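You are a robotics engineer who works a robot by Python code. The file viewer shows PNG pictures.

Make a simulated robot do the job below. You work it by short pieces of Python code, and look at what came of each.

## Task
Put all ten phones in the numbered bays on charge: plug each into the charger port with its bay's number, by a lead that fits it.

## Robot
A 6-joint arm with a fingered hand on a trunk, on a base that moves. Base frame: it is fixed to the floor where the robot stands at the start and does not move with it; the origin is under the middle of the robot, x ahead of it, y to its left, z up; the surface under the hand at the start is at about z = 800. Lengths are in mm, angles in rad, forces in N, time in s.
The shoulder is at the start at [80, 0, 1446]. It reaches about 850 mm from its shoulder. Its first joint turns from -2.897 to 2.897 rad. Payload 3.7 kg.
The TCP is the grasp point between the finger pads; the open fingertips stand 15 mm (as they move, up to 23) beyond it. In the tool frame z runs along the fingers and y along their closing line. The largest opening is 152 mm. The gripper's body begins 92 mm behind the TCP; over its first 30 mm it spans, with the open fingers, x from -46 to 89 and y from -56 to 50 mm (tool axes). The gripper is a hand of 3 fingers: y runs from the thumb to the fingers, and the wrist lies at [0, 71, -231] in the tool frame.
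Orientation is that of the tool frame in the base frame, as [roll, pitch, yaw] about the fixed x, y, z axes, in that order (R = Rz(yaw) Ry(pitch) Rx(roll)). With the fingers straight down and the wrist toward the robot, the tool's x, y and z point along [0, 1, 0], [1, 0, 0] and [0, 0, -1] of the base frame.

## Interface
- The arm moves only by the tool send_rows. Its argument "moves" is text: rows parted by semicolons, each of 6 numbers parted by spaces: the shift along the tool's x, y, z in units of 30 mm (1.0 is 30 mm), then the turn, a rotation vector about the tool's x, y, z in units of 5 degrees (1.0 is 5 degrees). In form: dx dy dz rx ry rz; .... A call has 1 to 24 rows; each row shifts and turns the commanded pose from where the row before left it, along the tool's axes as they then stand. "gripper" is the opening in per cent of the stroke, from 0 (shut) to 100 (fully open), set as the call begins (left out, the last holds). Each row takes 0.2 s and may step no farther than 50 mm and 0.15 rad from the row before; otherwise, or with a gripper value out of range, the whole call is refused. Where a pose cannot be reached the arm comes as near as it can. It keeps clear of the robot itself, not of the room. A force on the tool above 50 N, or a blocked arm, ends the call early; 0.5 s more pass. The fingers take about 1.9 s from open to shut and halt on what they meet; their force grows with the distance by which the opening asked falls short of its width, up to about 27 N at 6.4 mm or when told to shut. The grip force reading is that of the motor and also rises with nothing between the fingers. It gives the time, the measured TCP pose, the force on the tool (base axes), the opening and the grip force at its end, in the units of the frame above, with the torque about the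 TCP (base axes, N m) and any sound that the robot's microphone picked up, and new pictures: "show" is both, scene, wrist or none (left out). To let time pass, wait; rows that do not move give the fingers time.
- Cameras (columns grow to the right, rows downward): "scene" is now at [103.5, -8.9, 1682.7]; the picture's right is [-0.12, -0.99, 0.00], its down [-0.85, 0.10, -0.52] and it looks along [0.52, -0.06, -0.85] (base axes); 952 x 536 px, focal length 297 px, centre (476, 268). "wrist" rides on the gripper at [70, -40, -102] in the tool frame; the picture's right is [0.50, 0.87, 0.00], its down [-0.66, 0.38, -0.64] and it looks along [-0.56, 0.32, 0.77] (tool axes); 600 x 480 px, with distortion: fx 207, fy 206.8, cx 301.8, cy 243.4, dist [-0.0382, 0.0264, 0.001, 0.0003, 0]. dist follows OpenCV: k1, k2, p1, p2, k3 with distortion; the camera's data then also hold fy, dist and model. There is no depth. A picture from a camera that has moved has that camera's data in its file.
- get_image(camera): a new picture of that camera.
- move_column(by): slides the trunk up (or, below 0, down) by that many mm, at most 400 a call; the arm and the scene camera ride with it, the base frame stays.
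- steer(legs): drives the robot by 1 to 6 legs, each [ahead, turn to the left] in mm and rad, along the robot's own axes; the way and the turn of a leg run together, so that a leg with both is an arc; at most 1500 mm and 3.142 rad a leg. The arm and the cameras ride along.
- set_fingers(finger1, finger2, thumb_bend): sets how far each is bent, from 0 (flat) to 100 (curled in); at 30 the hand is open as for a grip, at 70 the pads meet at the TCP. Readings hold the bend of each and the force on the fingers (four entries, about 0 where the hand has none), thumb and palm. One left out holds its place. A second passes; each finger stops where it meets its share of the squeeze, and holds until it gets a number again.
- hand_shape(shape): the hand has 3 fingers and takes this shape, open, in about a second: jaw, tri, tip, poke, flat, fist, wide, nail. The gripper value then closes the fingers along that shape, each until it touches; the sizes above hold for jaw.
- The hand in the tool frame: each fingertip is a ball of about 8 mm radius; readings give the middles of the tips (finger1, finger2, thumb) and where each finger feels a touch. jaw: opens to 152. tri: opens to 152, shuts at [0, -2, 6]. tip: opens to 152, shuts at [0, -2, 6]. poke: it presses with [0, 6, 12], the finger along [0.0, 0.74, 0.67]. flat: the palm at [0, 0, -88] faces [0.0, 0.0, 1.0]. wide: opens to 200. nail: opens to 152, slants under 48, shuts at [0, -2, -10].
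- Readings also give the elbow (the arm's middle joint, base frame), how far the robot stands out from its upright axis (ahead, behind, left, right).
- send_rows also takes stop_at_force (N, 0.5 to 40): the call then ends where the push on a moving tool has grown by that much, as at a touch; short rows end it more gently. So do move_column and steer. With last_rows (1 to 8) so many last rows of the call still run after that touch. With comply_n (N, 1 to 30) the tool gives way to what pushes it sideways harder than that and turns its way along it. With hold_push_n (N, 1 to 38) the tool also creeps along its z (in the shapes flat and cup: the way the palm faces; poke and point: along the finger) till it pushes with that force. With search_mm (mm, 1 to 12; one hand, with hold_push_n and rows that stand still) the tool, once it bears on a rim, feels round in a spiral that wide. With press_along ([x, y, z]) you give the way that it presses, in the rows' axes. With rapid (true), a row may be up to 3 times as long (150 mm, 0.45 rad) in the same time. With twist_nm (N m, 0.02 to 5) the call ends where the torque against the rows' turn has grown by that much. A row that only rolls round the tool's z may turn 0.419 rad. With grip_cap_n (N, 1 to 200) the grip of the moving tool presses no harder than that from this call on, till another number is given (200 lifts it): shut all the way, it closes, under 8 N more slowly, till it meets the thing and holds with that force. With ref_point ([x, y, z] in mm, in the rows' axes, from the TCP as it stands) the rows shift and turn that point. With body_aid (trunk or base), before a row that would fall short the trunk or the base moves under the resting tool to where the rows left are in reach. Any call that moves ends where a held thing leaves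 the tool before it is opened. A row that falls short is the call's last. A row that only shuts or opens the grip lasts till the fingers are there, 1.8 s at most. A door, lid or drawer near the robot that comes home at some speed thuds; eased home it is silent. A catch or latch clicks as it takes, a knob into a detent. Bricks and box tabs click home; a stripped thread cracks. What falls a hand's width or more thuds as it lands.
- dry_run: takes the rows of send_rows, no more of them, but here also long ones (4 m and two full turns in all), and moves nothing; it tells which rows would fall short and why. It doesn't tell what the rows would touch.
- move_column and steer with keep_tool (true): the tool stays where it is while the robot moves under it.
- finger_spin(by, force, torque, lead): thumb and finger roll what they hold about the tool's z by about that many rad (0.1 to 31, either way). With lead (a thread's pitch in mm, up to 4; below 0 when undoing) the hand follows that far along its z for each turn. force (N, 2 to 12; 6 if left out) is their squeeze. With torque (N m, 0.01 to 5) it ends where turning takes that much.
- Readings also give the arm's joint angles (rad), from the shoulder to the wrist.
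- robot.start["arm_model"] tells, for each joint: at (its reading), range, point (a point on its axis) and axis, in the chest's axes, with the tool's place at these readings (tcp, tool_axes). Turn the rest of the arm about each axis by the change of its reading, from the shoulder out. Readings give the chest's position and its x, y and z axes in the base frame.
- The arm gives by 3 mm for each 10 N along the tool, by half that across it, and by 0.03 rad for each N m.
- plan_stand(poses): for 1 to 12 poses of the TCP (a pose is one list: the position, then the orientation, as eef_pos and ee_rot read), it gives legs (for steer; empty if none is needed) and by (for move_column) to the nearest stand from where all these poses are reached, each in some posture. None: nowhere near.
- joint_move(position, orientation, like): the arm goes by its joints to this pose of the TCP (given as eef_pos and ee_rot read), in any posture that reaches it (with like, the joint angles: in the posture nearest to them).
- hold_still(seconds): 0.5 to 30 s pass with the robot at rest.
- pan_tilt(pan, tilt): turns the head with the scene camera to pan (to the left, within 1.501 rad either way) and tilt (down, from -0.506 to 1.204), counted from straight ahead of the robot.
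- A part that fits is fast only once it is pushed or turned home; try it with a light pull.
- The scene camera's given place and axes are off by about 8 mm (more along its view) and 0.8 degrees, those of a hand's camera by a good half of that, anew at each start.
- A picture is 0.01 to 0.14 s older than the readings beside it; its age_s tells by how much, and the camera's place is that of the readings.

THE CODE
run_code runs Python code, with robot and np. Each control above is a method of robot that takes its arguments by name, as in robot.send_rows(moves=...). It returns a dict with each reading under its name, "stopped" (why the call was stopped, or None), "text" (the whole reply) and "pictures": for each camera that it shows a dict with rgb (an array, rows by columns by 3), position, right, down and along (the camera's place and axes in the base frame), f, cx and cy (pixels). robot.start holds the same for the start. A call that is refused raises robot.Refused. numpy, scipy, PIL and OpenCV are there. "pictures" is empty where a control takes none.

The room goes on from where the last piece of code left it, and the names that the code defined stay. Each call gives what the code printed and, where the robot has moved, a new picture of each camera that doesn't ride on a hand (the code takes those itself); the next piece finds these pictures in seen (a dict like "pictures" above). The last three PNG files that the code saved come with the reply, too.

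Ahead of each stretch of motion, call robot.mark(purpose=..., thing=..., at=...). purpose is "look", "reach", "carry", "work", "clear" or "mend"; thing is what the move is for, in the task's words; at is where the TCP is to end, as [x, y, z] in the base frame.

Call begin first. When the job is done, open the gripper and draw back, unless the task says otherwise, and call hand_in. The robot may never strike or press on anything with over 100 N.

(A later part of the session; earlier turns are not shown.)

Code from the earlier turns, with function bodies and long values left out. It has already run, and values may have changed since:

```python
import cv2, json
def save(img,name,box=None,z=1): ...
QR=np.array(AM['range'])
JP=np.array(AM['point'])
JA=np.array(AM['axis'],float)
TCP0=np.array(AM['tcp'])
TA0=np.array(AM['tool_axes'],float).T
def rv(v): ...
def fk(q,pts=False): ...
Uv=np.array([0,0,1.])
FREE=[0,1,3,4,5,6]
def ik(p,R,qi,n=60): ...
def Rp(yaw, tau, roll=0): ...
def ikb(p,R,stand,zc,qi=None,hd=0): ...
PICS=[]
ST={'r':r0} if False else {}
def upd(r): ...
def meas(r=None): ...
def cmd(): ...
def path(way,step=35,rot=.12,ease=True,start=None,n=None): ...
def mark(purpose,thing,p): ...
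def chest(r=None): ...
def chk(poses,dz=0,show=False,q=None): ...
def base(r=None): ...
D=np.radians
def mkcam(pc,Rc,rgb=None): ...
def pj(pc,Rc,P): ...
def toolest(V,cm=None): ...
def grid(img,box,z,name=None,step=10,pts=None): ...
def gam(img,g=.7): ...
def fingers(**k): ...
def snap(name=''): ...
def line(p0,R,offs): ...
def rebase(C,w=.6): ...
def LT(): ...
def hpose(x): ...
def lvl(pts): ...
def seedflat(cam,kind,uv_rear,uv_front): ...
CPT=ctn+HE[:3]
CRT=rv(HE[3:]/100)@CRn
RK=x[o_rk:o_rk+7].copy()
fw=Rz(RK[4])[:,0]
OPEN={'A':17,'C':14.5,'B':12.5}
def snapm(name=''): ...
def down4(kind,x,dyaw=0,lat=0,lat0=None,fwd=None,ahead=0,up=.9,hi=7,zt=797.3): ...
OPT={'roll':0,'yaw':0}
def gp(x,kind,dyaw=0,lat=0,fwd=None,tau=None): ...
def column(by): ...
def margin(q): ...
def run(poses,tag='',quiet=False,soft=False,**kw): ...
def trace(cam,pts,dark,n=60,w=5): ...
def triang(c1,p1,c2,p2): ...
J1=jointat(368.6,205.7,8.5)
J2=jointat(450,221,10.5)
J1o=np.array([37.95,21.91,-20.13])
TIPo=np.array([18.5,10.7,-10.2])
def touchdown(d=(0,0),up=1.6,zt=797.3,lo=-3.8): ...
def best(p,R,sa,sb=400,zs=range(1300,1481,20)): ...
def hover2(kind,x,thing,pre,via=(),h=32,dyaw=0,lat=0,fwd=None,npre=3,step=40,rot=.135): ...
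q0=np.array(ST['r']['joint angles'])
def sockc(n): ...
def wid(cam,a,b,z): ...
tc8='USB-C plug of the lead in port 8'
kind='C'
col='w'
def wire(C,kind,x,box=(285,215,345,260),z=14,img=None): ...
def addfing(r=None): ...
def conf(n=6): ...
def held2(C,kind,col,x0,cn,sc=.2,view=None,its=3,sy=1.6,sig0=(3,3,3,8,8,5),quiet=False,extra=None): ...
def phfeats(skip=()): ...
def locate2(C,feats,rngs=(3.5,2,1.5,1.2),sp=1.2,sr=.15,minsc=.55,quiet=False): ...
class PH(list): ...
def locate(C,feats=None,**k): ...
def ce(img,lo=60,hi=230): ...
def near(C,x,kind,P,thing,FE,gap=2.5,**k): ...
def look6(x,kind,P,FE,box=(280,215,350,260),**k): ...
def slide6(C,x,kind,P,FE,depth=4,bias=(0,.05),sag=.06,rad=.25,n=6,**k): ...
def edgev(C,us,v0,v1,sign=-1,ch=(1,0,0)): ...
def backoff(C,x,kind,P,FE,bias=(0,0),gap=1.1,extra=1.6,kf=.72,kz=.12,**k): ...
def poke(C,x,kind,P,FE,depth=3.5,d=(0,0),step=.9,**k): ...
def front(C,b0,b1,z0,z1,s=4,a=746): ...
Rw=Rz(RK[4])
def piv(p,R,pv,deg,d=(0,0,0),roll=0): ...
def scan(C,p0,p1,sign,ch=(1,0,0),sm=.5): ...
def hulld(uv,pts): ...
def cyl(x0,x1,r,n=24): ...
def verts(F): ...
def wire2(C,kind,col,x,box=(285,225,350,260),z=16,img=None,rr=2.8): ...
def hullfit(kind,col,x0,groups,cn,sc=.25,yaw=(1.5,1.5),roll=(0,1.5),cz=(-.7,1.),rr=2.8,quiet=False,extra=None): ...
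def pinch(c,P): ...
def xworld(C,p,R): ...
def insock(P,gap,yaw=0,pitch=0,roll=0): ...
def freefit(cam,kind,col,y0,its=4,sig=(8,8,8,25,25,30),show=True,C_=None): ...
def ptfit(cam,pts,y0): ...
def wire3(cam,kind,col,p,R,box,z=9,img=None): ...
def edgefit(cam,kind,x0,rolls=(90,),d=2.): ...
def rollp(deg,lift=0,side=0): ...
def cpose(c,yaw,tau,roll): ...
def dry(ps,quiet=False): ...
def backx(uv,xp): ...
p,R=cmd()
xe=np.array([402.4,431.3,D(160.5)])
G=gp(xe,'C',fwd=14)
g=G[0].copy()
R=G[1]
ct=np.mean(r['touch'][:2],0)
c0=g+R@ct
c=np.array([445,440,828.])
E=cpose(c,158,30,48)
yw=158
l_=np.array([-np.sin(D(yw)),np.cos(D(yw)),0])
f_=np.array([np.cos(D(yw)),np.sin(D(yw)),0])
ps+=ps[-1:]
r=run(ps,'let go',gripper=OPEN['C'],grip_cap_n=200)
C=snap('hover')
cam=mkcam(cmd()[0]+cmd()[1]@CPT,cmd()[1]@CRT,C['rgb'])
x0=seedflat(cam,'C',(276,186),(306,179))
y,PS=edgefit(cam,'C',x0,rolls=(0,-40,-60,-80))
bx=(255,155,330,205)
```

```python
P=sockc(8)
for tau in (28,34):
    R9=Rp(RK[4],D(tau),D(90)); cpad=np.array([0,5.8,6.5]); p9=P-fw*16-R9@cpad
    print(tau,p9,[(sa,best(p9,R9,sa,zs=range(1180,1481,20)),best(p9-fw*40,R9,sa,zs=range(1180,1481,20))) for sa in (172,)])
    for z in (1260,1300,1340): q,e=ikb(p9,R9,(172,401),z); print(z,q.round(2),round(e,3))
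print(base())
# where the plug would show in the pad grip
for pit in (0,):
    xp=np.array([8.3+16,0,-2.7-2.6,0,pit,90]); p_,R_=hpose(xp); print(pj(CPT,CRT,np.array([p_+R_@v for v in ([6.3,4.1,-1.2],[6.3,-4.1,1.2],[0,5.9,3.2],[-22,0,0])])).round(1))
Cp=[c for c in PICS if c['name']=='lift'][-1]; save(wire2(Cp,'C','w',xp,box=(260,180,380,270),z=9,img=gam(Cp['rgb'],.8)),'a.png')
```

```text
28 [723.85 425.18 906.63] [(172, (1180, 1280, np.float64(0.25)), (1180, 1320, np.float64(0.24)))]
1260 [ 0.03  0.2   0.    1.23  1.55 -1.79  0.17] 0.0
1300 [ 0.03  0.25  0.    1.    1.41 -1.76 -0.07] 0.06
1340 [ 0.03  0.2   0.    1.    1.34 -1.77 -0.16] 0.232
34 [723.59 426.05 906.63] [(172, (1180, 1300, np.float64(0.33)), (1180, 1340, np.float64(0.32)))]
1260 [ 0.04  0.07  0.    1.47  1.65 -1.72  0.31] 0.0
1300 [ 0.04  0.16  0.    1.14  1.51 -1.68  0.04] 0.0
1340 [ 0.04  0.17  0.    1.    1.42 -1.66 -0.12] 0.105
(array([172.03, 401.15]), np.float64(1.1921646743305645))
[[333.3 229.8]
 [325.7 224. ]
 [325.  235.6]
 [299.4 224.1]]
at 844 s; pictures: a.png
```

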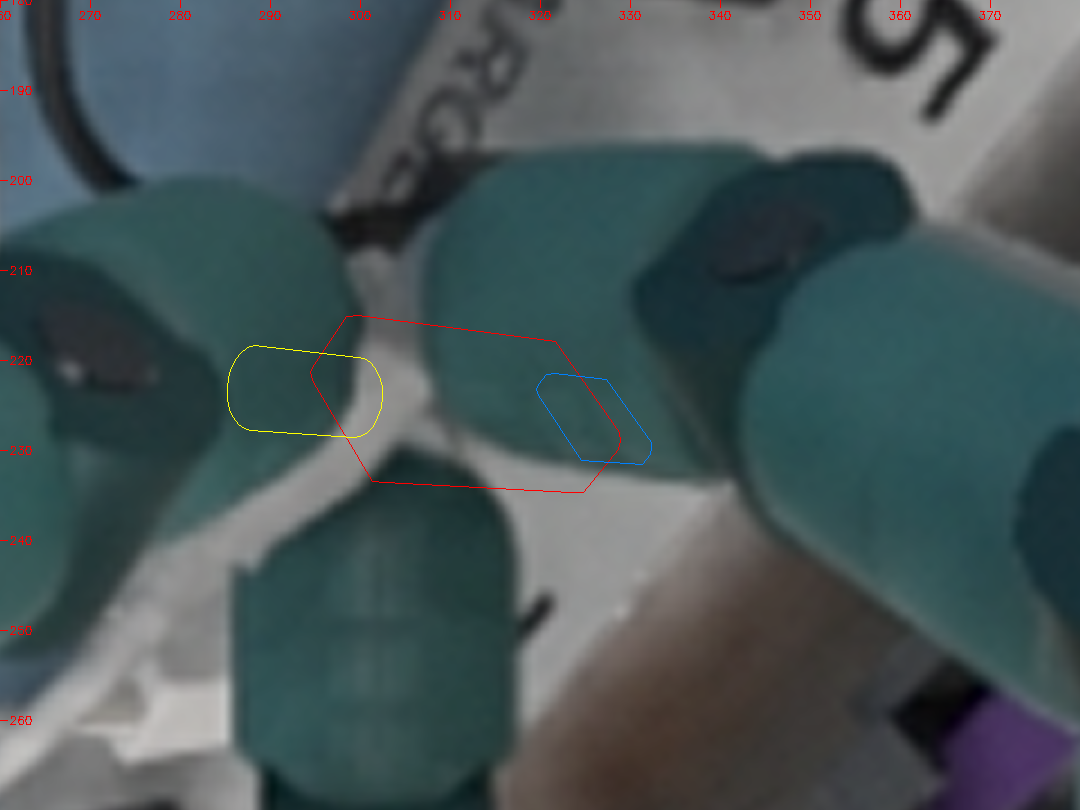

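```python
import time, inspect
print(cmd, )
print(meas if not callable(meas) else meas())
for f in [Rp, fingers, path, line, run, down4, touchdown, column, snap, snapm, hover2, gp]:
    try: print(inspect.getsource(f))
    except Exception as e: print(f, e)
```

```text
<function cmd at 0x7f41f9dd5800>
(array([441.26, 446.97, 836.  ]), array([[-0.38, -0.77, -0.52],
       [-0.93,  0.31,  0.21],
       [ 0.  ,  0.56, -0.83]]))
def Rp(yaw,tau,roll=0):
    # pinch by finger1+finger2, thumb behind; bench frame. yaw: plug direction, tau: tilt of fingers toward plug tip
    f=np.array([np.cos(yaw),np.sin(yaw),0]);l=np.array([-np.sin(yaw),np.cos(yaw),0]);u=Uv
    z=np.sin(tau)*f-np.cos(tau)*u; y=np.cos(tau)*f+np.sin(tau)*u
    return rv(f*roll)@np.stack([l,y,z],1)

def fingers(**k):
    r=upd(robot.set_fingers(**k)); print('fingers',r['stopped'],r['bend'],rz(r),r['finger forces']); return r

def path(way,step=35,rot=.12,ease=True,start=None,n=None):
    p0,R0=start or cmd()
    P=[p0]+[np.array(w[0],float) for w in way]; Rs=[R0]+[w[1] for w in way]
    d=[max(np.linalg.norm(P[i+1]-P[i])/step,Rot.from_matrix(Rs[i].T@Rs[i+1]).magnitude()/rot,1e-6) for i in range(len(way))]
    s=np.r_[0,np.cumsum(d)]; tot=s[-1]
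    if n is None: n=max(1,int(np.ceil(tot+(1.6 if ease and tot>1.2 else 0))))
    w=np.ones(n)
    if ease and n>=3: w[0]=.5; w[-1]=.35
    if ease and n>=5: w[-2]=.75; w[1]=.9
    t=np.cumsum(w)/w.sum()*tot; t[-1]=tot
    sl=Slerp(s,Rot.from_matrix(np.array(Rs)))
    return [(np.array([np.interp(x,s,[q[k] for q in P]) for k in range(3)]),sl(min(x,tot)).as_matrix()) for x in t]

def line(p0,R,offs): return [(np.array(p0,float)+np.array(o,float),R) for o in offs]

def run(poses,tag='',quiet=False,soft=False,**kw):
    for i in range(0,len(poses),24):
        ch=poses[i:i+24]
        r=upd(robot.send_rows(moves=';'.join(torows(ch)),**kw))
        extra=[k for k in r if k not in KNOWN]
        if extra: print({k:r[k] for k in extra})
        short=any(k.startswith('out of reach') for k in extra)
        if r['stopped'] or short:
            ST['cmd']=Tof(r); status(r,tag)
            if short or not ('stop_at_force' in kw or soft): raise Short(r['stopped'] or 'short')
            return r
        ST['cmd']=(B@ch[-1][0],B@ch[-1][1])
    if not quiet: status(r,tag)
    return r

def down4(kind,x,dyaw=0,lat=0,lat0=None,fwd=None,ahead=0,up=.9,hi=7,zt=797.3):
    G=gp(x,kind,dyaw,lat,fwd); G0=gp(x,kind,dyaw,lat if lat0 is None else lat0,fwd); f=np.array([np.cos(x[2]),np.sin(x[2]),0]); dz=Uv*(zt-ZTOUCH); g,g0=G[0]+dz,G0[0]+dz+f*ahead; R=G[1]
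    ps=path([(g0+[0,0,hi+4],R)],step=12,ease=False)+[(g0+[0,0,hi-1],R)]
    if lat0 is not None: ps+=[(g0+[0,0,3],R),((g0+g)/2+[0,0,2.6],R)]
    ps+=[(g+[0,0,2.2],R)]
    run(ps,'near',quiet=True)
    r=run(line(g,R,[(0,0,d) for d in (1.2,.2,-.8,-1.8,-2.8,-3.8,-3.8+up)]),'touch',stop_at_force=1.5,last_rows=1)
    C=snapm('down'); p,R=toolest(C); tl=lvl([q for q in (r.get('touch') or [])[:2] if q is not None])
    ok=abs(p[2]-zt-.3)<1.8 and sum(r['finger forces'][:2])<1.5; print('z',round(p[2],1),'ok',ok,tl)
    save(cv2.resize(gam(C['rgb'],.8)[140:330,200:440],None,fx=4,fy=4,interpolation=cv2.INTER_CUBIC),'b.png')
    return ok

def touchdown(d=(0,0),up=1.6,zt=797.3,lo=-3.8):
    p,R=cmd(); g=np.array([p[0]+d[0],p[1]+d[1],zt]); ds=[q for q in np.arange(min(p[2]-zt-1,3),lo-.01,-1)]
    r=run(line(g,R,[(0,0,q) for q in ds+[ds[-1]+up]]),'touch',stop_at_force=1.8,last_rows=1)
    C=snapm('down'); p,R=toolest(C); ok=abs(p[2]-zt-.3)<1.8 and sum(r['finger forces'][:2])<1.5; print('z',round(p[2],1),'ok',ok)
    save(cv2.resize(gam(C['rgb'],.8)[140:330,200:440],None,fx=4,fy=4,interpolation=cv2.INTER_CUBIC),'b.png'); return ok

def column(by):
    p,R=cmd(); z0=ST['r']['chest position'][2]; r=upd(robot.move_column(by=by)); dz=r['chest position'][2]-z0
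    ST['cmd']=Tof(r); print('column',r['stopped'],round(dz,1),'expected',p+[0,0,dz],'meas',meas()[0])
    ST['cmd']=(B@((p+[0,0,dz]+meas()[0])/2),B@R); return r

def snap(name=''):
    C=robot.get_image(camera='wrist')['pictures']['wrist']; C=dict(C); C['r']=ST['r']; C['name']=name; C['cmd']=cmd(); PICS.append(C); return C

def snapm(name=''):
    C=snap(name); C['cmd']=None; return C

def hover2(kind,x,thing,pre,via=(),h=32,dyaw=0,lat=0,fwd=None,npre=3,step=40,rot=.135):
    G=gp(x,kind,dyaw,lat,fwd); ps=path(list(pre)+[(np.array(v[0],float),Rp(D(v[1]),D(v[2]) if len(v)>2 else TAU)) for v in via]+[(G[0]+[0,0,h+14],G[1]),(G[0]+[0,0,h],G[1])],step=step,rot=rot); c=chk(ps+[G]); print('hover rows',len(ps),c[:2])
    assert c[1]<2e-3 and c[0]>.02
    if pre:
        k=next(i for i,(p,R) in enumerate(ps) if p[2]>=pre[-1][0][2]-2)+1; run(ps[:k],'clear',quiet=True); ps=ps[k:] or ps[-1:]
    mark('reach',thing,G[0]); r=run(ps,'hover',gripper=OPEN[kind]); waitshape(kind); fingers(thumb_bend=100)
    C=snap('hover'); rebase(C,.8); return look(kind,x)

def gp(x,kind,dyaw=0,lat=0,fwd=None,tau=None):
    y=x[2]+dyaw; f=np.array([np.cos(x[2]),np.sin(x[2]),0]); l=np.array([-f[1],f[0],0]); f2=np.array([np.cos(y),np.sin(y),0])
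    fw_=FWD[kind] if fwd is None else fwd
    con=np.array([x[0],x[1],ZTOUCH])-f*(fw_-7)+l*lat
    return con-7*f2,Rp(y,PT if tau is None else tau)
at 844 s; pictures: none, as the robot has not moved
```

```python
C=snapm('now'); save(cv2.resize(gam(C['rgb'],.8),None,fx=2,fy=2,interpolation=cv2.INTER_CUBIC),'a.png')
S=robot.get_image(camera='scene')['pictures']['scene']; save(cv2.resize(S['rgb'][100:460,250:750],None,fx=2.6,fy=2.6,interpolation=cv2.INTER_CUBIC),'b.png')
```

```text
at 844 s; pictures: a.png, b.png
```

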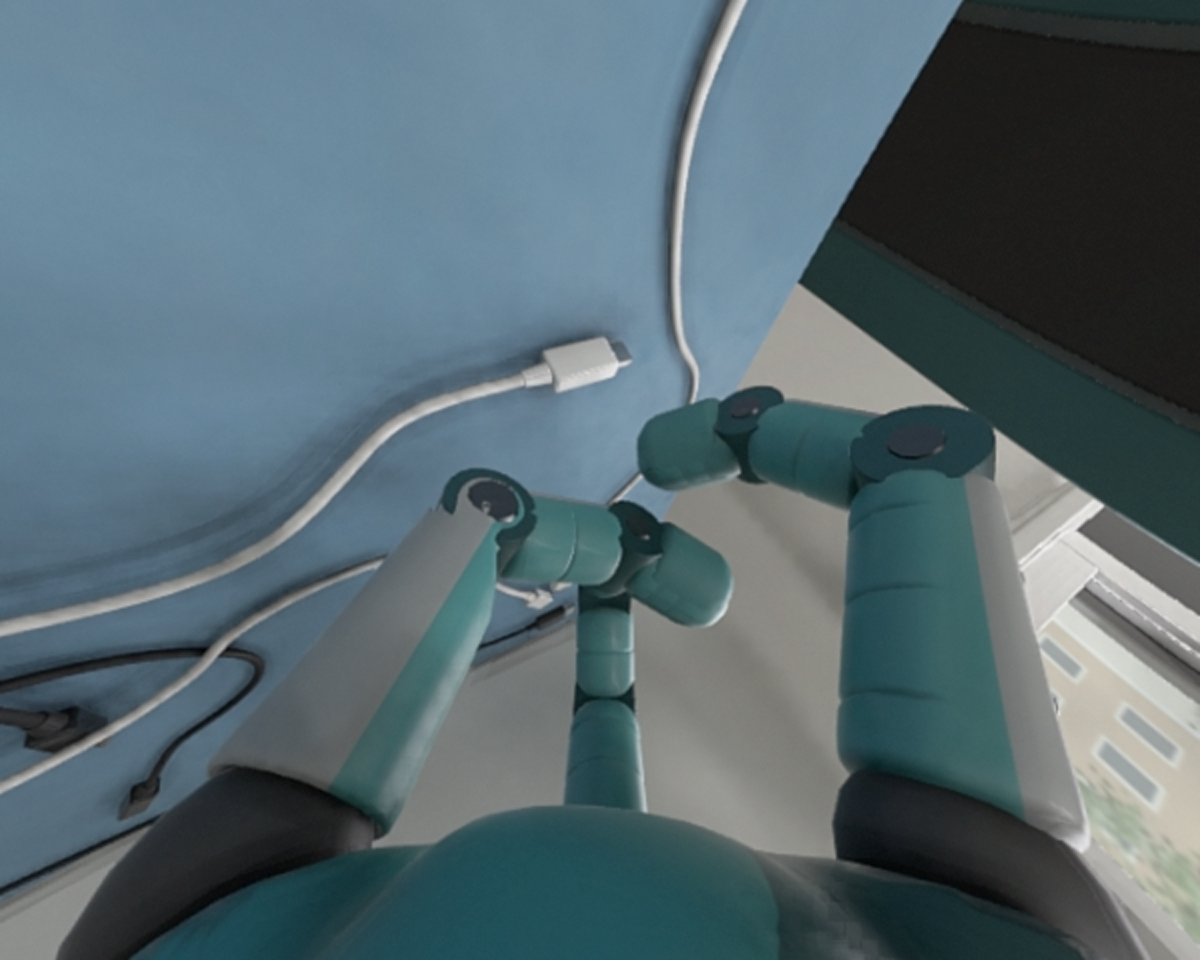

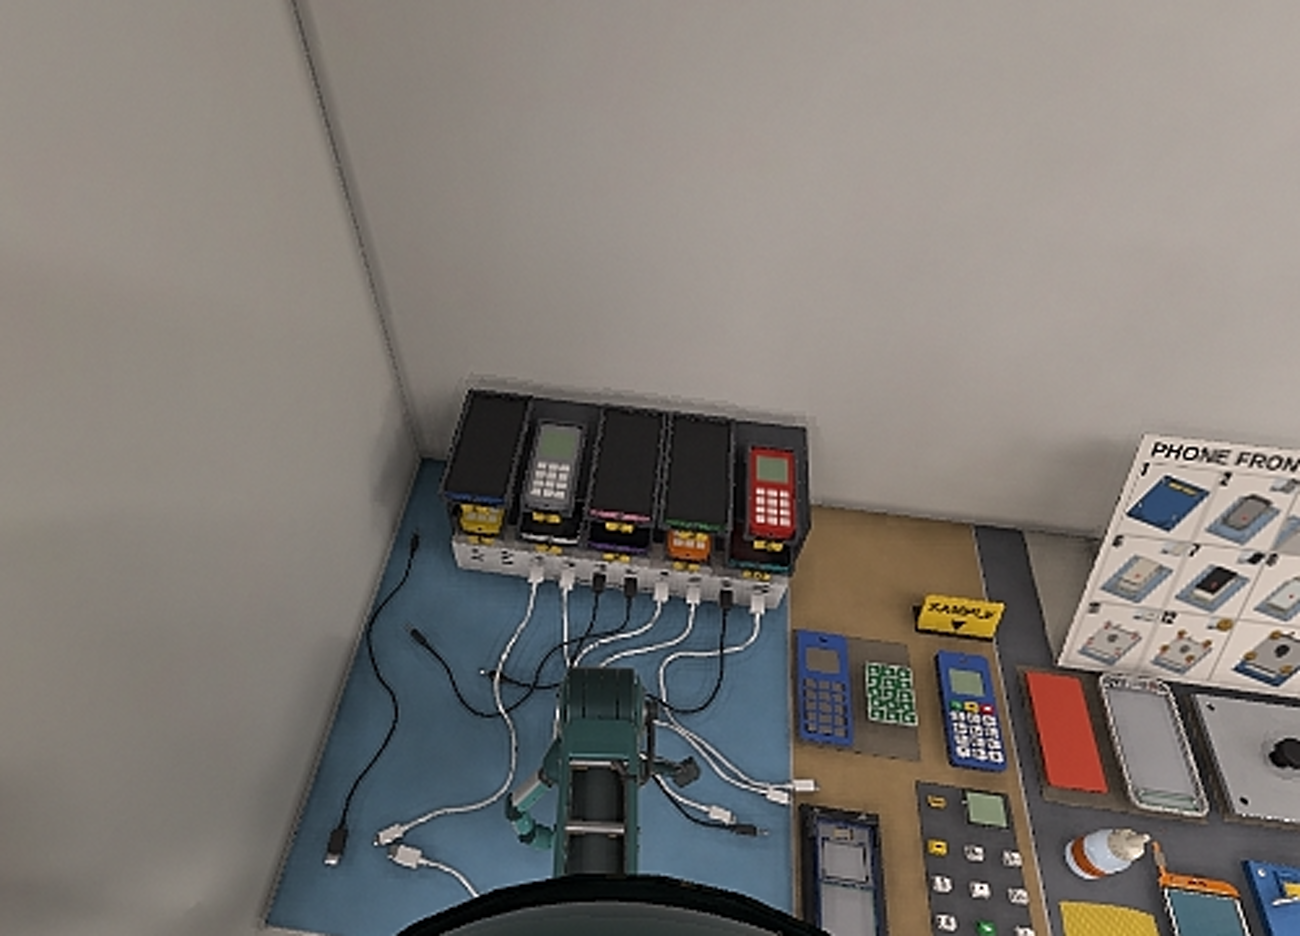

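```python
print(J1,J2,J1o,TIPo,ct)
for k in OPT: OPT[k]=0
print(OPT,tc8,P,RK)
```

```text
[ 35.28  20.37 -18.96] [ 52.06  30.06 -47.88] [ 37.95  21.91 -20.13] [ 18.5  10.7 -10.2] [-0.4   7.45 -4.3 ]
{'roll': 0, 'yaw': 0, 'pitch': 0} USB-C plug of the lead in port 8 [748.05 427.96 906.63] [748.13 427.76 836.07  38.97  -0.01  13.2    5.61]
at 844 s; pictures: none, as the robot has not moved
```

```python
C=snap('hover'); rebase(C,.6); cam=mkcam(cmd()[0]+cmd()[1]@CPT,cmd()[1]@CRT,C['rgb']); C['cam']=cam
y,PS=edgefit(cam,'C',[428.1,431,D(184)],rolls=(-80,90))
print(y,PS[0])
save(wire3(cam,'C','w',*PS,(245,155,330,210),z=12),'a.png')
print(cmd()[0], LT())
```

```text
[(np.float64(80.0), [427.6, 431.5, 184.6, 0.2, -83.0]), (np.float64(79.8), [427.6, 431.5, 184.7, -0.2, -82.9]), (np.float64(79.7), [427.6, 431.5, 184.5, 0.2, -82.8])]
[427.62 431.46   3.22   0.    -1.45] [427.62 431.46 809.25]
[442.24 447.59 835.78] [[ 0.    1.    0.  ]
 [ 0.87  0.    0.5 ]
 [ 0.5   0.   -0.87]]
at 844 s; pictures: a.png
```

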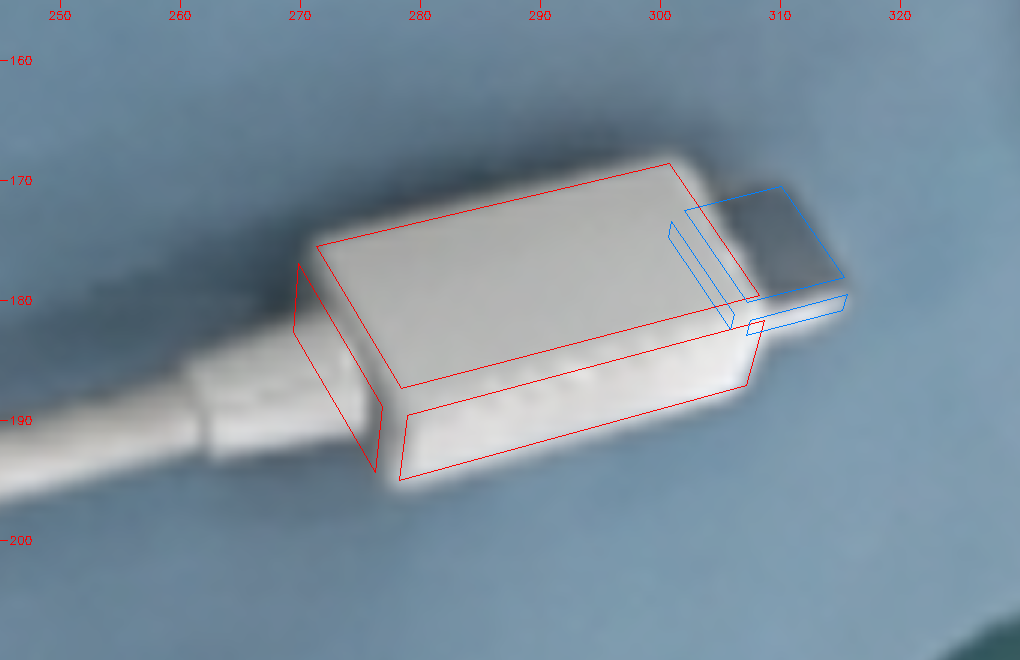

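```python
yaw=y[2]; f=np.array([np.cos(yaw),np.sin(yaw),0]); Rg=Rp(yaw,D(32))
con=np.array([y[0],y[1],811.3])-f*16.5
G=con-Rg@np.array([0,5.8,6.5]); print(G, chk(path([(G+[0,0,12],Rg),(G,Rg)]))[:2])
mark('reach',tc8,G)
r=fingers(finger1=65.3,finger2=65.3)
r=run(path([(G+[0,0,14],Rg),(G+[0,0,7],Rg)],step=12,rot=.12),'hover')
print(r['fingertips'],r['bend'])
C=snap('hover'); rebase(C,.7); cam=mkcam(cmd()[0]+cmd()[1]@CPT,cmd()[1]@CRT,C['rgb']); C['cam']=cam
save(np.hstack([wire3(cam,'C','w',*PS,(250,190,360,270),z=8),cv2.resize(gam(C['rgb'],.8),(800,640))]),'a.png')
for t in r['fingertips'][:2]: print(cmd()[0]+cmd()[1]@np.array(t))
```

```text
[452.4  433.44 813.74] (np.float64(0.401), np.float64(0.0))
fingers None [71.0, 71.0, 100.0] [(11.3, 0.2), (11.3, -0.1), (-29.6, -41.1)] [0.0, 0.1, 0.0, 0.0, 0.0, 0.0]
{'out of reach, approached as far as the arm can': 'row 6 (row 6: joint 6 at its end (1 is at the shoulder); short by 3.0 mm and 0.035 rad)'}
hover t 846.7 stop None p [451.54 437.38 827.1 ] err [0. 0. 0.] rerr [0. 0. 0.] F [ 0.09  0.44 -0.6 ] ff [0.0, 0.0, 0.0, 0.0, 0.0, 0.0] zc 1472.4
Traceback (most recent call last):
  File "code444", line 6, in <module>
    r=run(path([(G+[0,0,14],Rg),(G+[0,0,7],Rg)],step=12,rot=.12),'hover')
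  File "code197", line 15, in run
    if short or not ('stop_at_force' in kw or soft): raise Short(r['stopped'] or 'short')
                                                     ^^^^^^^^^^^^^^^^^^^^^^^^^^^^^^^^^^^^
Short: short
at 847 s; pictures: scene
```

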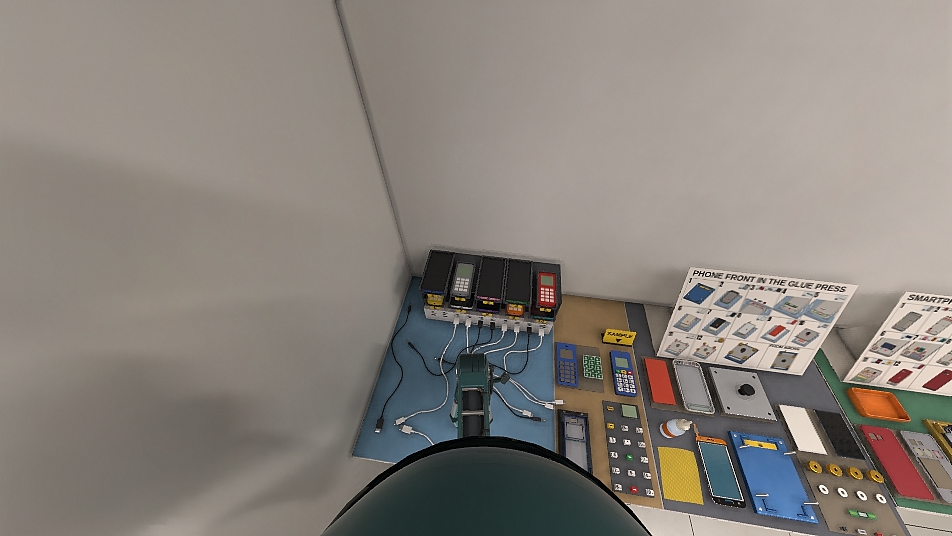

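```python
r=ST['r']; print(r['joint angles'],r['fingertips'],r['bend']); print([ (j['range']) for j in robot.start['arm_model']['joints']] if 'joints' in robot.start['arm_model'] else robot.start['arm_model'])
p,R=meas(); print(p,np.degrees(np.arctan2(R[1,1],R[0,1])))
c=chk([(G+[0,0,7],Rg),(G,Rg)]); print(c)
C=snapm('hover'); p,R=toolest(C); cam=mkcam(p+R@CPT,R@CRT,C['rgb']); C['cam']=cam
save(np.hstack([wire3(cam,'C','w',*PS,(250,190,360,270),z=8),cv2.resize(gam(C['rgb'],.8),(800,640))]),'a.png')
```

```text
[-0.134, -0.068, 0.0, 1.506, -0.03, -1.306, -3.005] [[15.6, 9.7, 6.7], [-16.1, 8.4, 6.3], [0.2, 29.3, -40.1]] [65.0, 65.0, 100.0]
{'at': [0.16284, 0.86673, 0.0, 0.45431, -0.11537, -2.0101, -0.17436], 'range': [[-2.86234, 2.86234], [-1.15192, 2.16421], [0.0, 0.0], [0.03491, 2.56563], [-2.86234, 2.86234], [-2.00713, 0.95993], [-3.00197, 3.00197]], 'point': [[79.9, 0.0, 98.3], [79.9, 0.0, 0.1], [157.0, -12.6, -66.2], [359.1, -45.8, -194.1], [430.6, -57.6, -248.8], [600.7, -85.5, -292.8], [555.7, -85.5, -346.4]], 'axis': [[0.0, 0.0, -1.0], [-0.1621, -0.9868, 0.0], [0.0, 0.0, 0.0], [-0.1621, -0.9868, 0.0], [0.9562, -0.1571, -0.2471], [-0.1329, -0.9848, 0.1115], [-0.6427, 0.0, -0.7661]], 'slides': [False, False, False, False, False, False, False], 'tcp': [530.0, -85.5, -523.3], 'tool_axes': [[0.0, 1.0, 0.0], [1.0, 0.0, 0.0001], [0.0001, 0.0, -1.0]]}
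[451.54 437.38 827.1 ] -179.04678423135474
(np.float64(0.401), np.float64(0.0), array([[-0.56, -0.49,  0.  ,  2.01,  0.16, -0.86, -2.6 ],
       [-0.56, -0.49,  0.  ,  1.98,  0.16, -0.83, -2.6 ]]))
at 847 s; pictures: a.png
```

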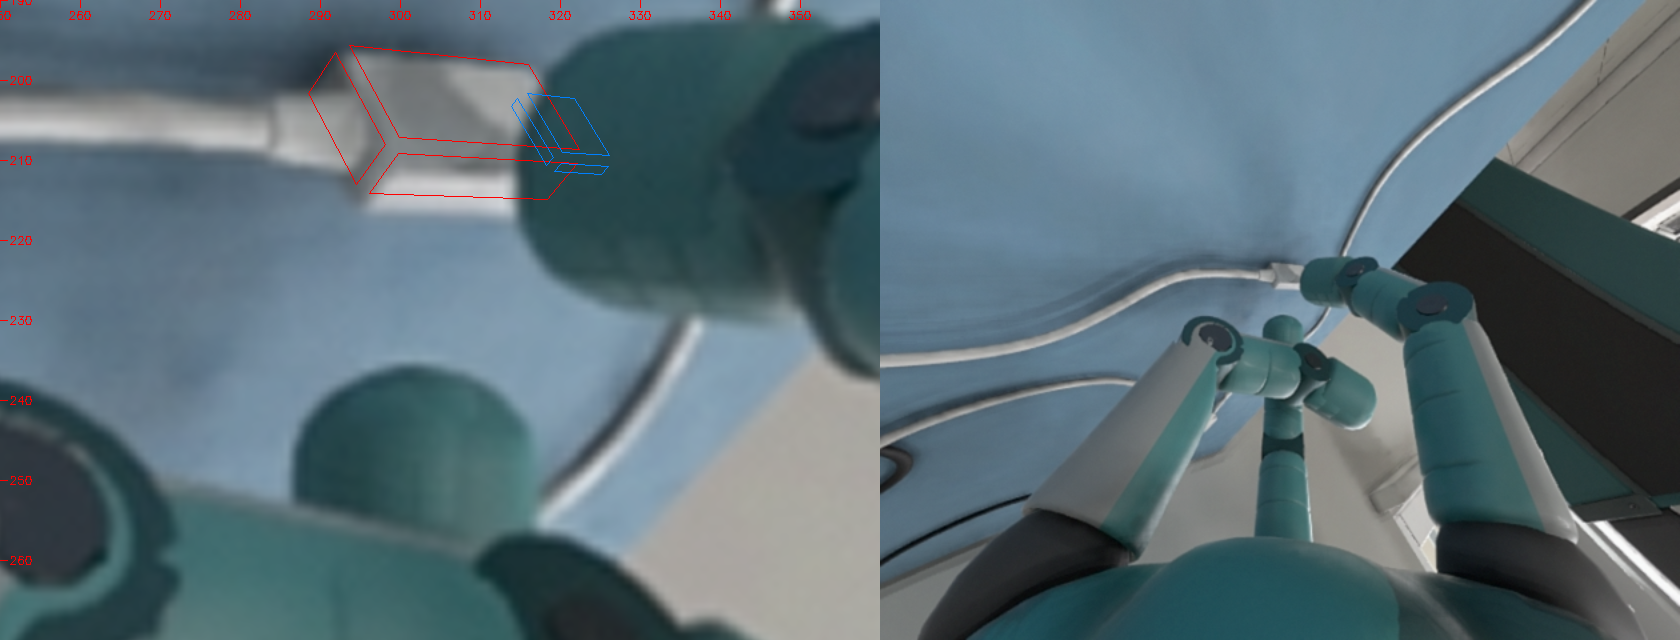

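```python
pc,Rc=chest(); q=np.array(ST['r']['joint angles']); o=fk(q); print(pc, Rc.round(3)); print(pc+Rc@o[0], (Rc@o[1]).round(3), meas())
```

```text
[ 172.04  398.87 1472.4 ] [[ 1.   -0.02 -0.  ]
 [ 0.02  1.    0.  ]
 [ 0.   -0.    1.  ]]
[456.55 265.91 907.61] [[ 0.07 -0.43 -0.9 ]
 [-1.    0.02 -0.09]
 [ 0.06  0.91 -0.42]] (array([451.54, 437.38, 827.1 ]), array([[ 0.02, -0.84, -0.53],
       [-1.  , -0.01, -0.02],
       [ 0.01,  0.54, -0.84]]))
at 847 s; pictures: none, as the robot has not moved
```

```python
AM=robot.start['arm_model']; print(q0, np.allclose(JP,AM['point']),np.allclose(JA,AM['axis']),TCP0,TA0,QR.T,FREE)
q0=np.array(AM['at'],float)
o=fk(q); print(pc+Rc@o[0], (Rc@o[1]).round(3))
import types
def glob_used(fn):
    s=set(); 
    def rec(c):
        s.update(c.co_names)
        for k in c.co_consts:
            if isinstance(k,types.CodeType): rec(k)
    rec(fn.__code__); return s
gl=globals(); used={}
for n_,fn in list(gl.items()):
    if isinstance(fn,types.FunctionType) and fn.__globals__ is gl:
        import dis
        def rec(c):
            for ins in dis.get_instructions(c):
                if ins.opname=='LOAD_GLOBAL': used.setdefault(ins.argval,[]).append(n_)
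            for k in c.co_consts:
                if isinstance(k,types.CodeType): rec(k)
        rec(fn.__code__)
print({k:sorted(set(v))[:3] for k,v in used.items() if k in gl and not callable(gl[k]) and not isinstance(gl[k],types.ModuleType) and len(k)<=3})
```

```text
[-0.28  0.44  0.    0.99  0.05 -1.59  0.3 ] True True [ 530.   -85.5 -523.3] [[ 0.  1.  0.]
 [ 1.  0.  0.]
 [ 0.  0. -1.]] [[-2.86 -1.15  0.    0.03 -2.86 -2.01 -3.  ]
 [ 2.86  2.16  0.    2.57  2.86  0.96  3.  ]] [0, 1, 3, 4, 5, 6]
[452.14 436.96 827.44] [[ 0.02 -0.85 -0.53]
 [-1.   -0.01 -0.02]
 [ 0.01  0.53 -0.84]]
{'JP': ['fk'], 'JA': ['fk', 'ik'], 'q0': ['fk', 'ik'], 'TA0': ['fk'], 'Uv': ['Rp', 'Rtool', 'circ3'], 'g_t': ['Rtool'], 'l_t': ['Rtool'], 'z_t': ['Rtool'], 'B': ['base', 'bn', 'chest'], 'th': ['base', 'endstand'], 'QR': ['ik', 'margin'], 'CT': ['fplane', 'tipsim'], 'ST': ['addfing', 'addtouch', 'backoff'], 'LOG': ['upd'], 'CRn': ['toolest'], 'ctn': ['toolest'], 'vn_': ['blocks', 'unpack'], 'hn': ['blocks', 'pack', 'unpack'], 'pn': ['rs', 'unpack'], 'CPT': ['backx', 'camof', 'fingerplane'], 'CRT': ['backx', 'camof', 'fingerplane'], 'RND': ['parts'], 'M': ['rs'], 'd0': ['rs'], 'PLG': ['rs'], 'DIM': ['KP', 'align', 'boxdist'], 'TAU': ['LT', 'gpose', 'hover2'], 'ZT': ['boxdist', 'fitflat', 'fitflat2'], 'FWD': ['autofit', 'gp', 'grab'], 'PT': ['gp'], 'BV': ['bcam', 'blocks'], 'HE': ['locate_old', 'pack'], 'VN': ['blocks', 'pack'], 'DV': ['pack'], 'RK': ['align', 'backoff', 'clear'], 'GN': ['blocks', 'pack'], 'PG': ['pack'], 'HP': ['pack'], 'PV': ['blocks'], 'RV': ['blocks'], 'OBS': ['blocks'], 'TCH': ['addtouch', 'closelift', 'grab2'], 'OPT': ['align'], 'Rw': ['clr', 'insock', 'pinch'], 'fw': ['clr', 'pull', 'release'], 'con': ['approach', 'check', 'grab'], 'DG': ['pfe'], 'BO': ['regrip_prep',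 'repad'], 'PS': ['clr'], 'cam': ['shot'], 'FC': ['digfeat', 'facemap'], 'FN': ['digfeat', 'edgemeas', 'facemap'], 'FEv': ['circ3', 'digfeat', 'facemap'], 'BEV': ['flatcal2', 'geom'], 'SS': ['cover', 'rend'], 'GM': ['photofit'], 'SY': ['held2', 'heldfit', 'multifit'], 'GEO': ['freefit', 'held2', 'heldfit'], 'tc': ['jointat'], 'nrm': ['jointat'], 'J1': ['facegap'], 'J2': ['facegap'], 'col': ['nudge', 'swing', 'swing2'], 'P': ['nudge', 'pose', 'swing'], 'FE': ['nudge', 'swing', 'swing2'], 'LOC': ['views'], 'YEL': ['labshape', 'phfeats'], 'W_': ['pad'], 'YK': ['held2'], 'f_': ['rollp'], 'e0': ['rollp'], 'g': ['rollp'], 'l_': ['rollp'], 'R': ['rollp'], 'ct': ['cpose']}
at 847 s; pictures: none, as the robot has not moved
```

```python
AQ0=np.array(AM['at'],float)
src=inspect.getsource(fk).replace('q0[','AQ0[')+'\n'+inspect.getsource(ik).replace('q0[','AQ0['); exec(src,globals())
con=np.array([y[0],y[1],811.3])-f*16.5
for yw in (176,178,180,182):
  for ta in (32,):
    Rg=Rp(D(yw),D(ta)); G=con-Rg@np.array([0,5.8,6.5]); c=chk([(G+[0,0,7],Rg),(G,Rg)]); print(yw,ta,c[:2],c[2][-1])
Rr=Rp(RK[4],D(32),D(90)); pr=P-Rw[:,0]*16.5-Rr@np.array([0,5.8,6.5]); print(pr)
for sa in (172,):
    for z in range(1100,1481,40):
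        q,e=ikb(pr,Rr,(sa,400),z); print(sa,z,q.round(2),round(e,4),round(margin(q),2))
```

```text
176 32 (np.float64(0.04), np.float64(0.0)) [-0.09 -0.06  0.    1.45 -0.03 -1.25 -2.96]
178 32 (np.float64(0.014), np.float64(0.0)) [-0.09 -0.06  0.    1.45 -0.02 -1.25 -2.99]
180 32 (np.float64(0.0), np.float64(0.014)) [-0.1  -0.06  0.    1.45 -0.02 -1.25 -3.  ]
182 32 (np.float64(0.0), np.float64(0.044)) [-0.11 -0.06  0.    1.44 -0.01 -1.25 -3.  ]
[723.16 425.76 906.63]
172 1100 [ 0.47  0.54  0.    1.48  1.86 -2.01  0.53] 0.1551 0.0
172 1140 [ 0.47  0.51  0.    1.38  1.78 -2.01  0.37] 0.2101 0.0
172 1180 [ 0.48  0.49  0.    1.25  1.69 -2.01  0.21] 0.2502 0.0
172 1220 [ 0.48  0.5   0.    1.09  1.58 -2.01  0.02] 0.268 0.0
172 1260 [ 0.48  0.53  0.    0.87  1.46 -2.01 -0.2 ] 0.2517 0.0
172 1300 [ 0.47  0.87  0.    0.03  1.14 -2.01 -0.82] 0.091 -0.39
172 1340 [ 0.47  0.58  0.    0.53  1.26 -2.01 -0.54] 0.0748 0.0
172 1380 [ 0.47  0.55  0.    0.49  1.19 -2.01 -0.65] 0.2015 0.0
172 1420 [ 0.47  0.52  0.    0.47  1.12 -2.01 -0.73] 0.3631 0.0
172 1460 [ 0.47  0.53  0.    0.38  1.02 -2.01 -0.86] 0.5691 -0.04
at 847 s; pictures: none, as the robot has not moved
```

```python
def ikb2(p,R,stand,zc,hd=0):
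    Rh=rv([0,0,hd]); pc=Rh.T@(np.array(p,float)-[stand[0],stand[1],zc]); Rc=Rh.T@R; out=[]
    for qs in [[0,.5,0,1,a_,-1.5,k] for a_,k in ((0,0),(1.5,-1),(-1.5,1),(1.2,1.5),(-1.2,-1.5))]:
        q,e=ik(pc,Rc,qs,n=40)
        if e<2e-3: out.append((margin(q),q))
    return max(out,key=lambda t:t[0]) if out else (-1,None)
t0=time.time()
for rl in (90,-90):
    Rr=Rp(RK[4],D(33),D(rl)); pr=P-Rw[:,0]*16.5-Rr@np.array([0,5.8,6.5])
    for sb in (400,300,200,100) if rl>0 else (400,440):
        for sa in (120,180):
            o=[(z,)+ikb2(pr,Rr,(sa,sb),z) for z in range(1120,1481,60)]
            print(rl,sa,sb,[(z,round(m,2)) for z,m,q in o if m>0], max(o,key=lambda t:t[1])[2])
print(time.time()-t0)
```

```text
90 120 400 [] None
90 180 400 [] None
90 120 300 [(1120, np.float64(0.12)), (1180, np.float64(0.1)), (1240, np.float64(0.1))] [ 0.23  0.55  0.    1.37  1.69 -1.89  0.38]
90 180 300 [(1120, np.float64(0.11)), (1180, np.float64(0.08)), (1240, np.float64(0.06)), (1300, np.float64(0.07))] [ 0.26  0.38  0.    1.67  1.75 -1.9   0.51]
90 120 200 [(1120, np.float64(0.32)), (1180, np.float64(0.31)), (1240, np.float64(0.31)), (1300, np.float64(0.09))] [ 0.01  0.52  0.    1.44  1.62 -1.69  0.39]
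90 180 200 [(1120, np.float64(0.33)), (1180, np.float64(0.32)), (1240, np.float64(0.31)), (1300, np.float64(0.31)), (1360, np.float64(0.1))] [ 0.01  0.35  0.    1.73  1.63 -1.68  0.51]
90 120 100 [(1120, np.float64(0.52)), (1180, np.float64(0.53)), (1240, np.float64(0.51))] [-0.21  0.52  0.    1.2   1.56 -1.48  0.15]
90 180 100 [(1120, np.float64(0.55)), (1180, np.float64(0.55)), (1240, np.float64(0.56)), (1300, np.float64(0.56))] [-0.24  0.33  0.    1.3   1.56 -1.45  0.05]
-90 120 400 [] None
-90 180 400 [] None
-90 120 440 [] None
-90 180 440 [] None
15.3594810962677
at 847 s; pictures: none, as the robot has not moved
```

```python
save(grid(gam(C['rgb'],.8),(200,190,400,340),6),'a.png')
for ta in (38,42,46,50):
    Rr=Rp(RK[4],D(ta),D(90)); pr=P-Rw[:,0]*16.5-Rr@np.array([0,5.8,6.5])
    o=[(z,)+ikb2(pr,Rr,(172,399),z,hd=.02) for z in range(1200,1481,40)]
    print(ta,[(z,float(round(m,2))) for z,m,q in o if m>0], max(o,key=lambda t:t[1])[2])
```

```text
38 [] None
42 [(1200, 0.01), (1240, 0.0), (1280, 0.01), (1320, 0.03)] [ 0.5   0.45  0.    0.78  1.42 -1.98 -0.37]
46 [(1200, 0.08), (1240, 0.07), (1280, 0.07), (1320, 0.09), (1360, 0.07)] [ 0.5   0.37  0.    0.92  1.46 -1.92 -0.31]
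50 [(1200, 0.16), (1240, 0.15), (1280, 0.15), (1320, 0.16), (1360, 0.18)] [ 0.49  0.4   0.    0.7   1.43 -1.83 -0.5 ]
at 847 s; pictures: a.png
```

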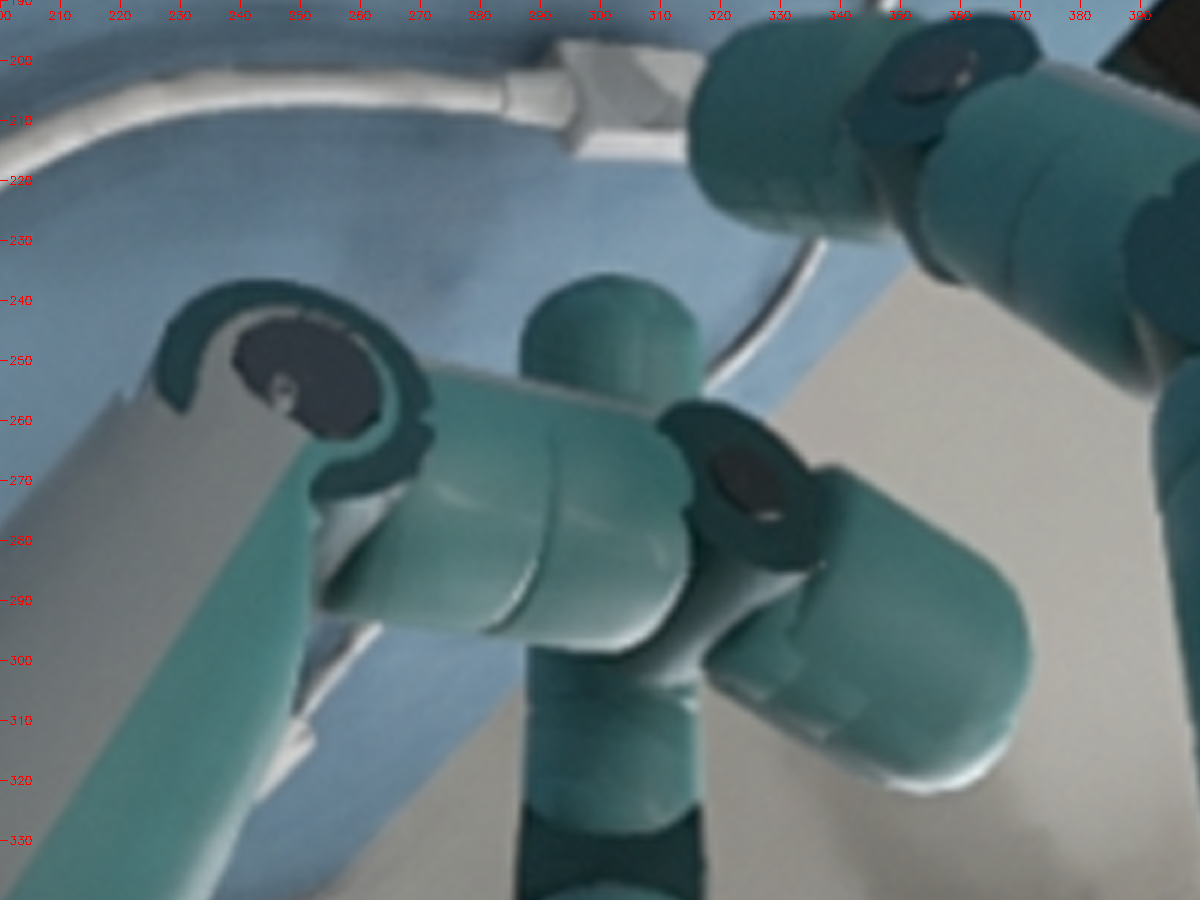

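```python
for uv,xp in (((251.5,253),9.5),((324.5,270.5),8.5),((352,303),0)): print(backx(np.array(uv),xp))
c2=C['cam']; c1=[c for c in PICS if c['name']=='hover' and 'cam' in c][-2]['cam']
p1=trace(c1,np.array([(515,381),(450,398),(380,440),(320,500),(260,548),(170,585),(80,607),(20,620)])/2,False,n=16)
p2=trace(c2,[(280,205),(250,204.5),(225,208),(200,217),(160,238),(120,255),(70,264),(10,268)],False)
print(triang(c1,p1,c2,p2).round(1))
for ta in (46,48):
  for yw in (170,174,178):
    Rg=Rp(D(yw),D(ta)); G=con-Rg@np.array([0,5.8,6.5]); c=chk([(G+[0,0,7],Rg),(G,Rg)]); print(yw,ta,G,c[:2],c[2][-1])
```

```text
[-26.23 -43.3 ]
[  8.43 -35.62]
[ 30.3  -40.92]
[[455.4 442.4 800.8   0.    5.5]
 [466.6 445.5 798.2   0.1   4. ]
 [478.  447.1 798.    0.7   4.5]
 [489.7 437.8 811.2   1.3  20. ]
 [498.2 439.6 814.8   0.1  25. ]
 [506.1 446.8 815.    0.1   3.2]
 [514.  452.6 817.    0.1   3.2]
 [521.6 456.1 820.2   0.1   3. ]
 [528.4 456.3 824.5   0.1   4.5]
 [531.4 446.7 833.8   0.    3.5]
 [555.4 489.8 805.    0.    8.8]
 [561.5 486.2 808.    0.1   4.8]
 [558.4 467.3 821.    3.7   2. ]
 [555.4 452.8 830.8   8.6   2. ]
 [553.2 442.4 837.5  13.9   1.8]
 [554.1 438.5 839.8  25.1   0. ]]
170 46 [452.64 431.26 811.64] (np.float64(0.063), np.float64(0.0)) [-0.01  0.13  0.    1.12  0.02 -1.35 -2.94]
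174 46 [452.72 431.86 811.64] (np.float64(0.021), np.float64(0.0)) [-0.04  0.13  0.    1.11  0.02 -1.35 -2.98]
178 46 [452.77 432.47 811.64] (np.float64(0.0), np.float64(0.022)) [-0.07  0.14  0.    1.11  0.01 -1.35 -3.  ]
170 48 [452.65 431.26 811.34] (np.float64(0.056), np.float64(0.0)) [-0.01  0.16  0.    1.06  0.03 -1.36 -2.95]
174 48 [452.73 431.86 811.34] (np.float64(0.016), np.float64(0.0)) [-0.04  0.17  0.    1.05  0.02 -1.35 -2.99]
178 48 [452.77 432.47 811.34] (np.float64(0.0), np.float64(0.027)) [-0.07  0.17  0.    1.04  0.02 -1.35 -3.  ]
at 847 s; pictures: none, as the robot has not moved
```

```python
for rl in (0,4,7,10,14):
  o=[]
  for yw in (176,178,180,182,184.6):
    Rg=Rp(D(yw),D(47),D(rl)); G=con-Rg@np.array([0,5.8,6.5]); c=chk([(G+[0,0,7],Rg),(G,Rg)]); o.append((yw,float(c[0]),float(c[1])))
  print(rl,o,c[2][-1])
```

```text
0 [(176, 0.0, 0.002), (178, 0.0, 0.025), (180, 0.0, 0.047), (182, 0.0, 0.07), (184.6, 0.0, 0.099)] [-0.11  0.16  0.    1.07  0.01 -1.35 -3.  ]
4 [(176, 0.063, 0.0), (178, 0.043, 0.0), (180, 0.022, 0.0), (182, 0.002, 0.0), (184.6, 0.0, 0.027)] [-0.16  0.16  0.    1.06 -0.06 -1.35 -3.  ]
7 [(176, 0.11, 0.0), (178, 0.09, 0.0), (180, 0.07, 0.0), (182, 0.05, 0.0), (184.6, 0.024, 0.0)] [-0.19  0.17  0.    1.05 -0.11 -1.36 -2.97]
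10 [(176, 0.157, 0.0), (178, 0.138, 0.0), (180, 0.118, 0.0), (182, 0.098, 0.0), (184.6, 0.072, 0.0)] [-0.22  0.18  0.    1.03 -0.15 -1.36 -2.92]
14 [(176, 0.219, 0.0), (178, 0.2, 0.0), (180, 0.181, 0.0), (182, 0.161, 0.0), (184.6, 0.136, 0.0)] [-0.27  0.19  0.    0.99 -0.22 -1.37 -2.86]
at 847 s; pictures: none, as the robot has not moved
```

```python
f3=np.array([np.cos(y[2]),np.sin(y[2]),0]); y3=y.copy(); PS3=PS
con=np.array([y[0],y[1],812.5])-f3*16.5+np.array([-f3[1],f3[0],0])*-.35
Rg=Rp(D(180.5),D(45),D(3.7)); CP=np.array([0,5.9,6.5]); G=con-Rg@CP
ps=path([(G+[0,0,12],Rg),(G+[0,0,6],Rg)],step=10,rot=.08); print(G,len(ps),chk(ps+[(G,Rg)])[:2])
if dry(ps+[(G,Rg)]):
    mark('reach',tc8,G); r=run(ps,'hover'); print(r['joint angles'],r['fingertips'])
    C=snap('hover'); rebase(C,.7); cam=mkcam(cmd()[0]+cmd()[1]@CPT,cmd()[1]@CRT,C['rgb']); C['cam']=cam
    save(np.hstack([wire3(cam,'C','w',*PS,(250,190,360,270),z=8),cv2.resize(gam(C['rgb'],.8),(800,640))]),'a.png')
    for t in r['fingertips'][:2]: print(cmd()[0]+cmd()[1]@np.array(t))
```

```text
[452.81 433.22 812.92] 6 (np.float64(0.0), np.float64(0.001))
dry: ok
hover t 848.2 stop None p [452.17 432.47 818.3 ] err [-0.63 -0.75 -0.62] rerr [ 0.26 -0.1   0.23] F [ 0.52 -0.15 -0.1 ] ff [0.0, 0.0, 0.1, 0.1, 0.1, 0.0] zc 1472.4
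[-0.127, 0.117, 0.0, 1.175, -0.049, -1.384, -2.993] [[15.6, 9.7, 6.7], [-16.1, 8.4, 6.3], [0.2, 29.3, -40.1]]
[440.6  417.42 821.25]
[441.45 449.04 818.66]
at 848 s; pictures: scene, a.png
```

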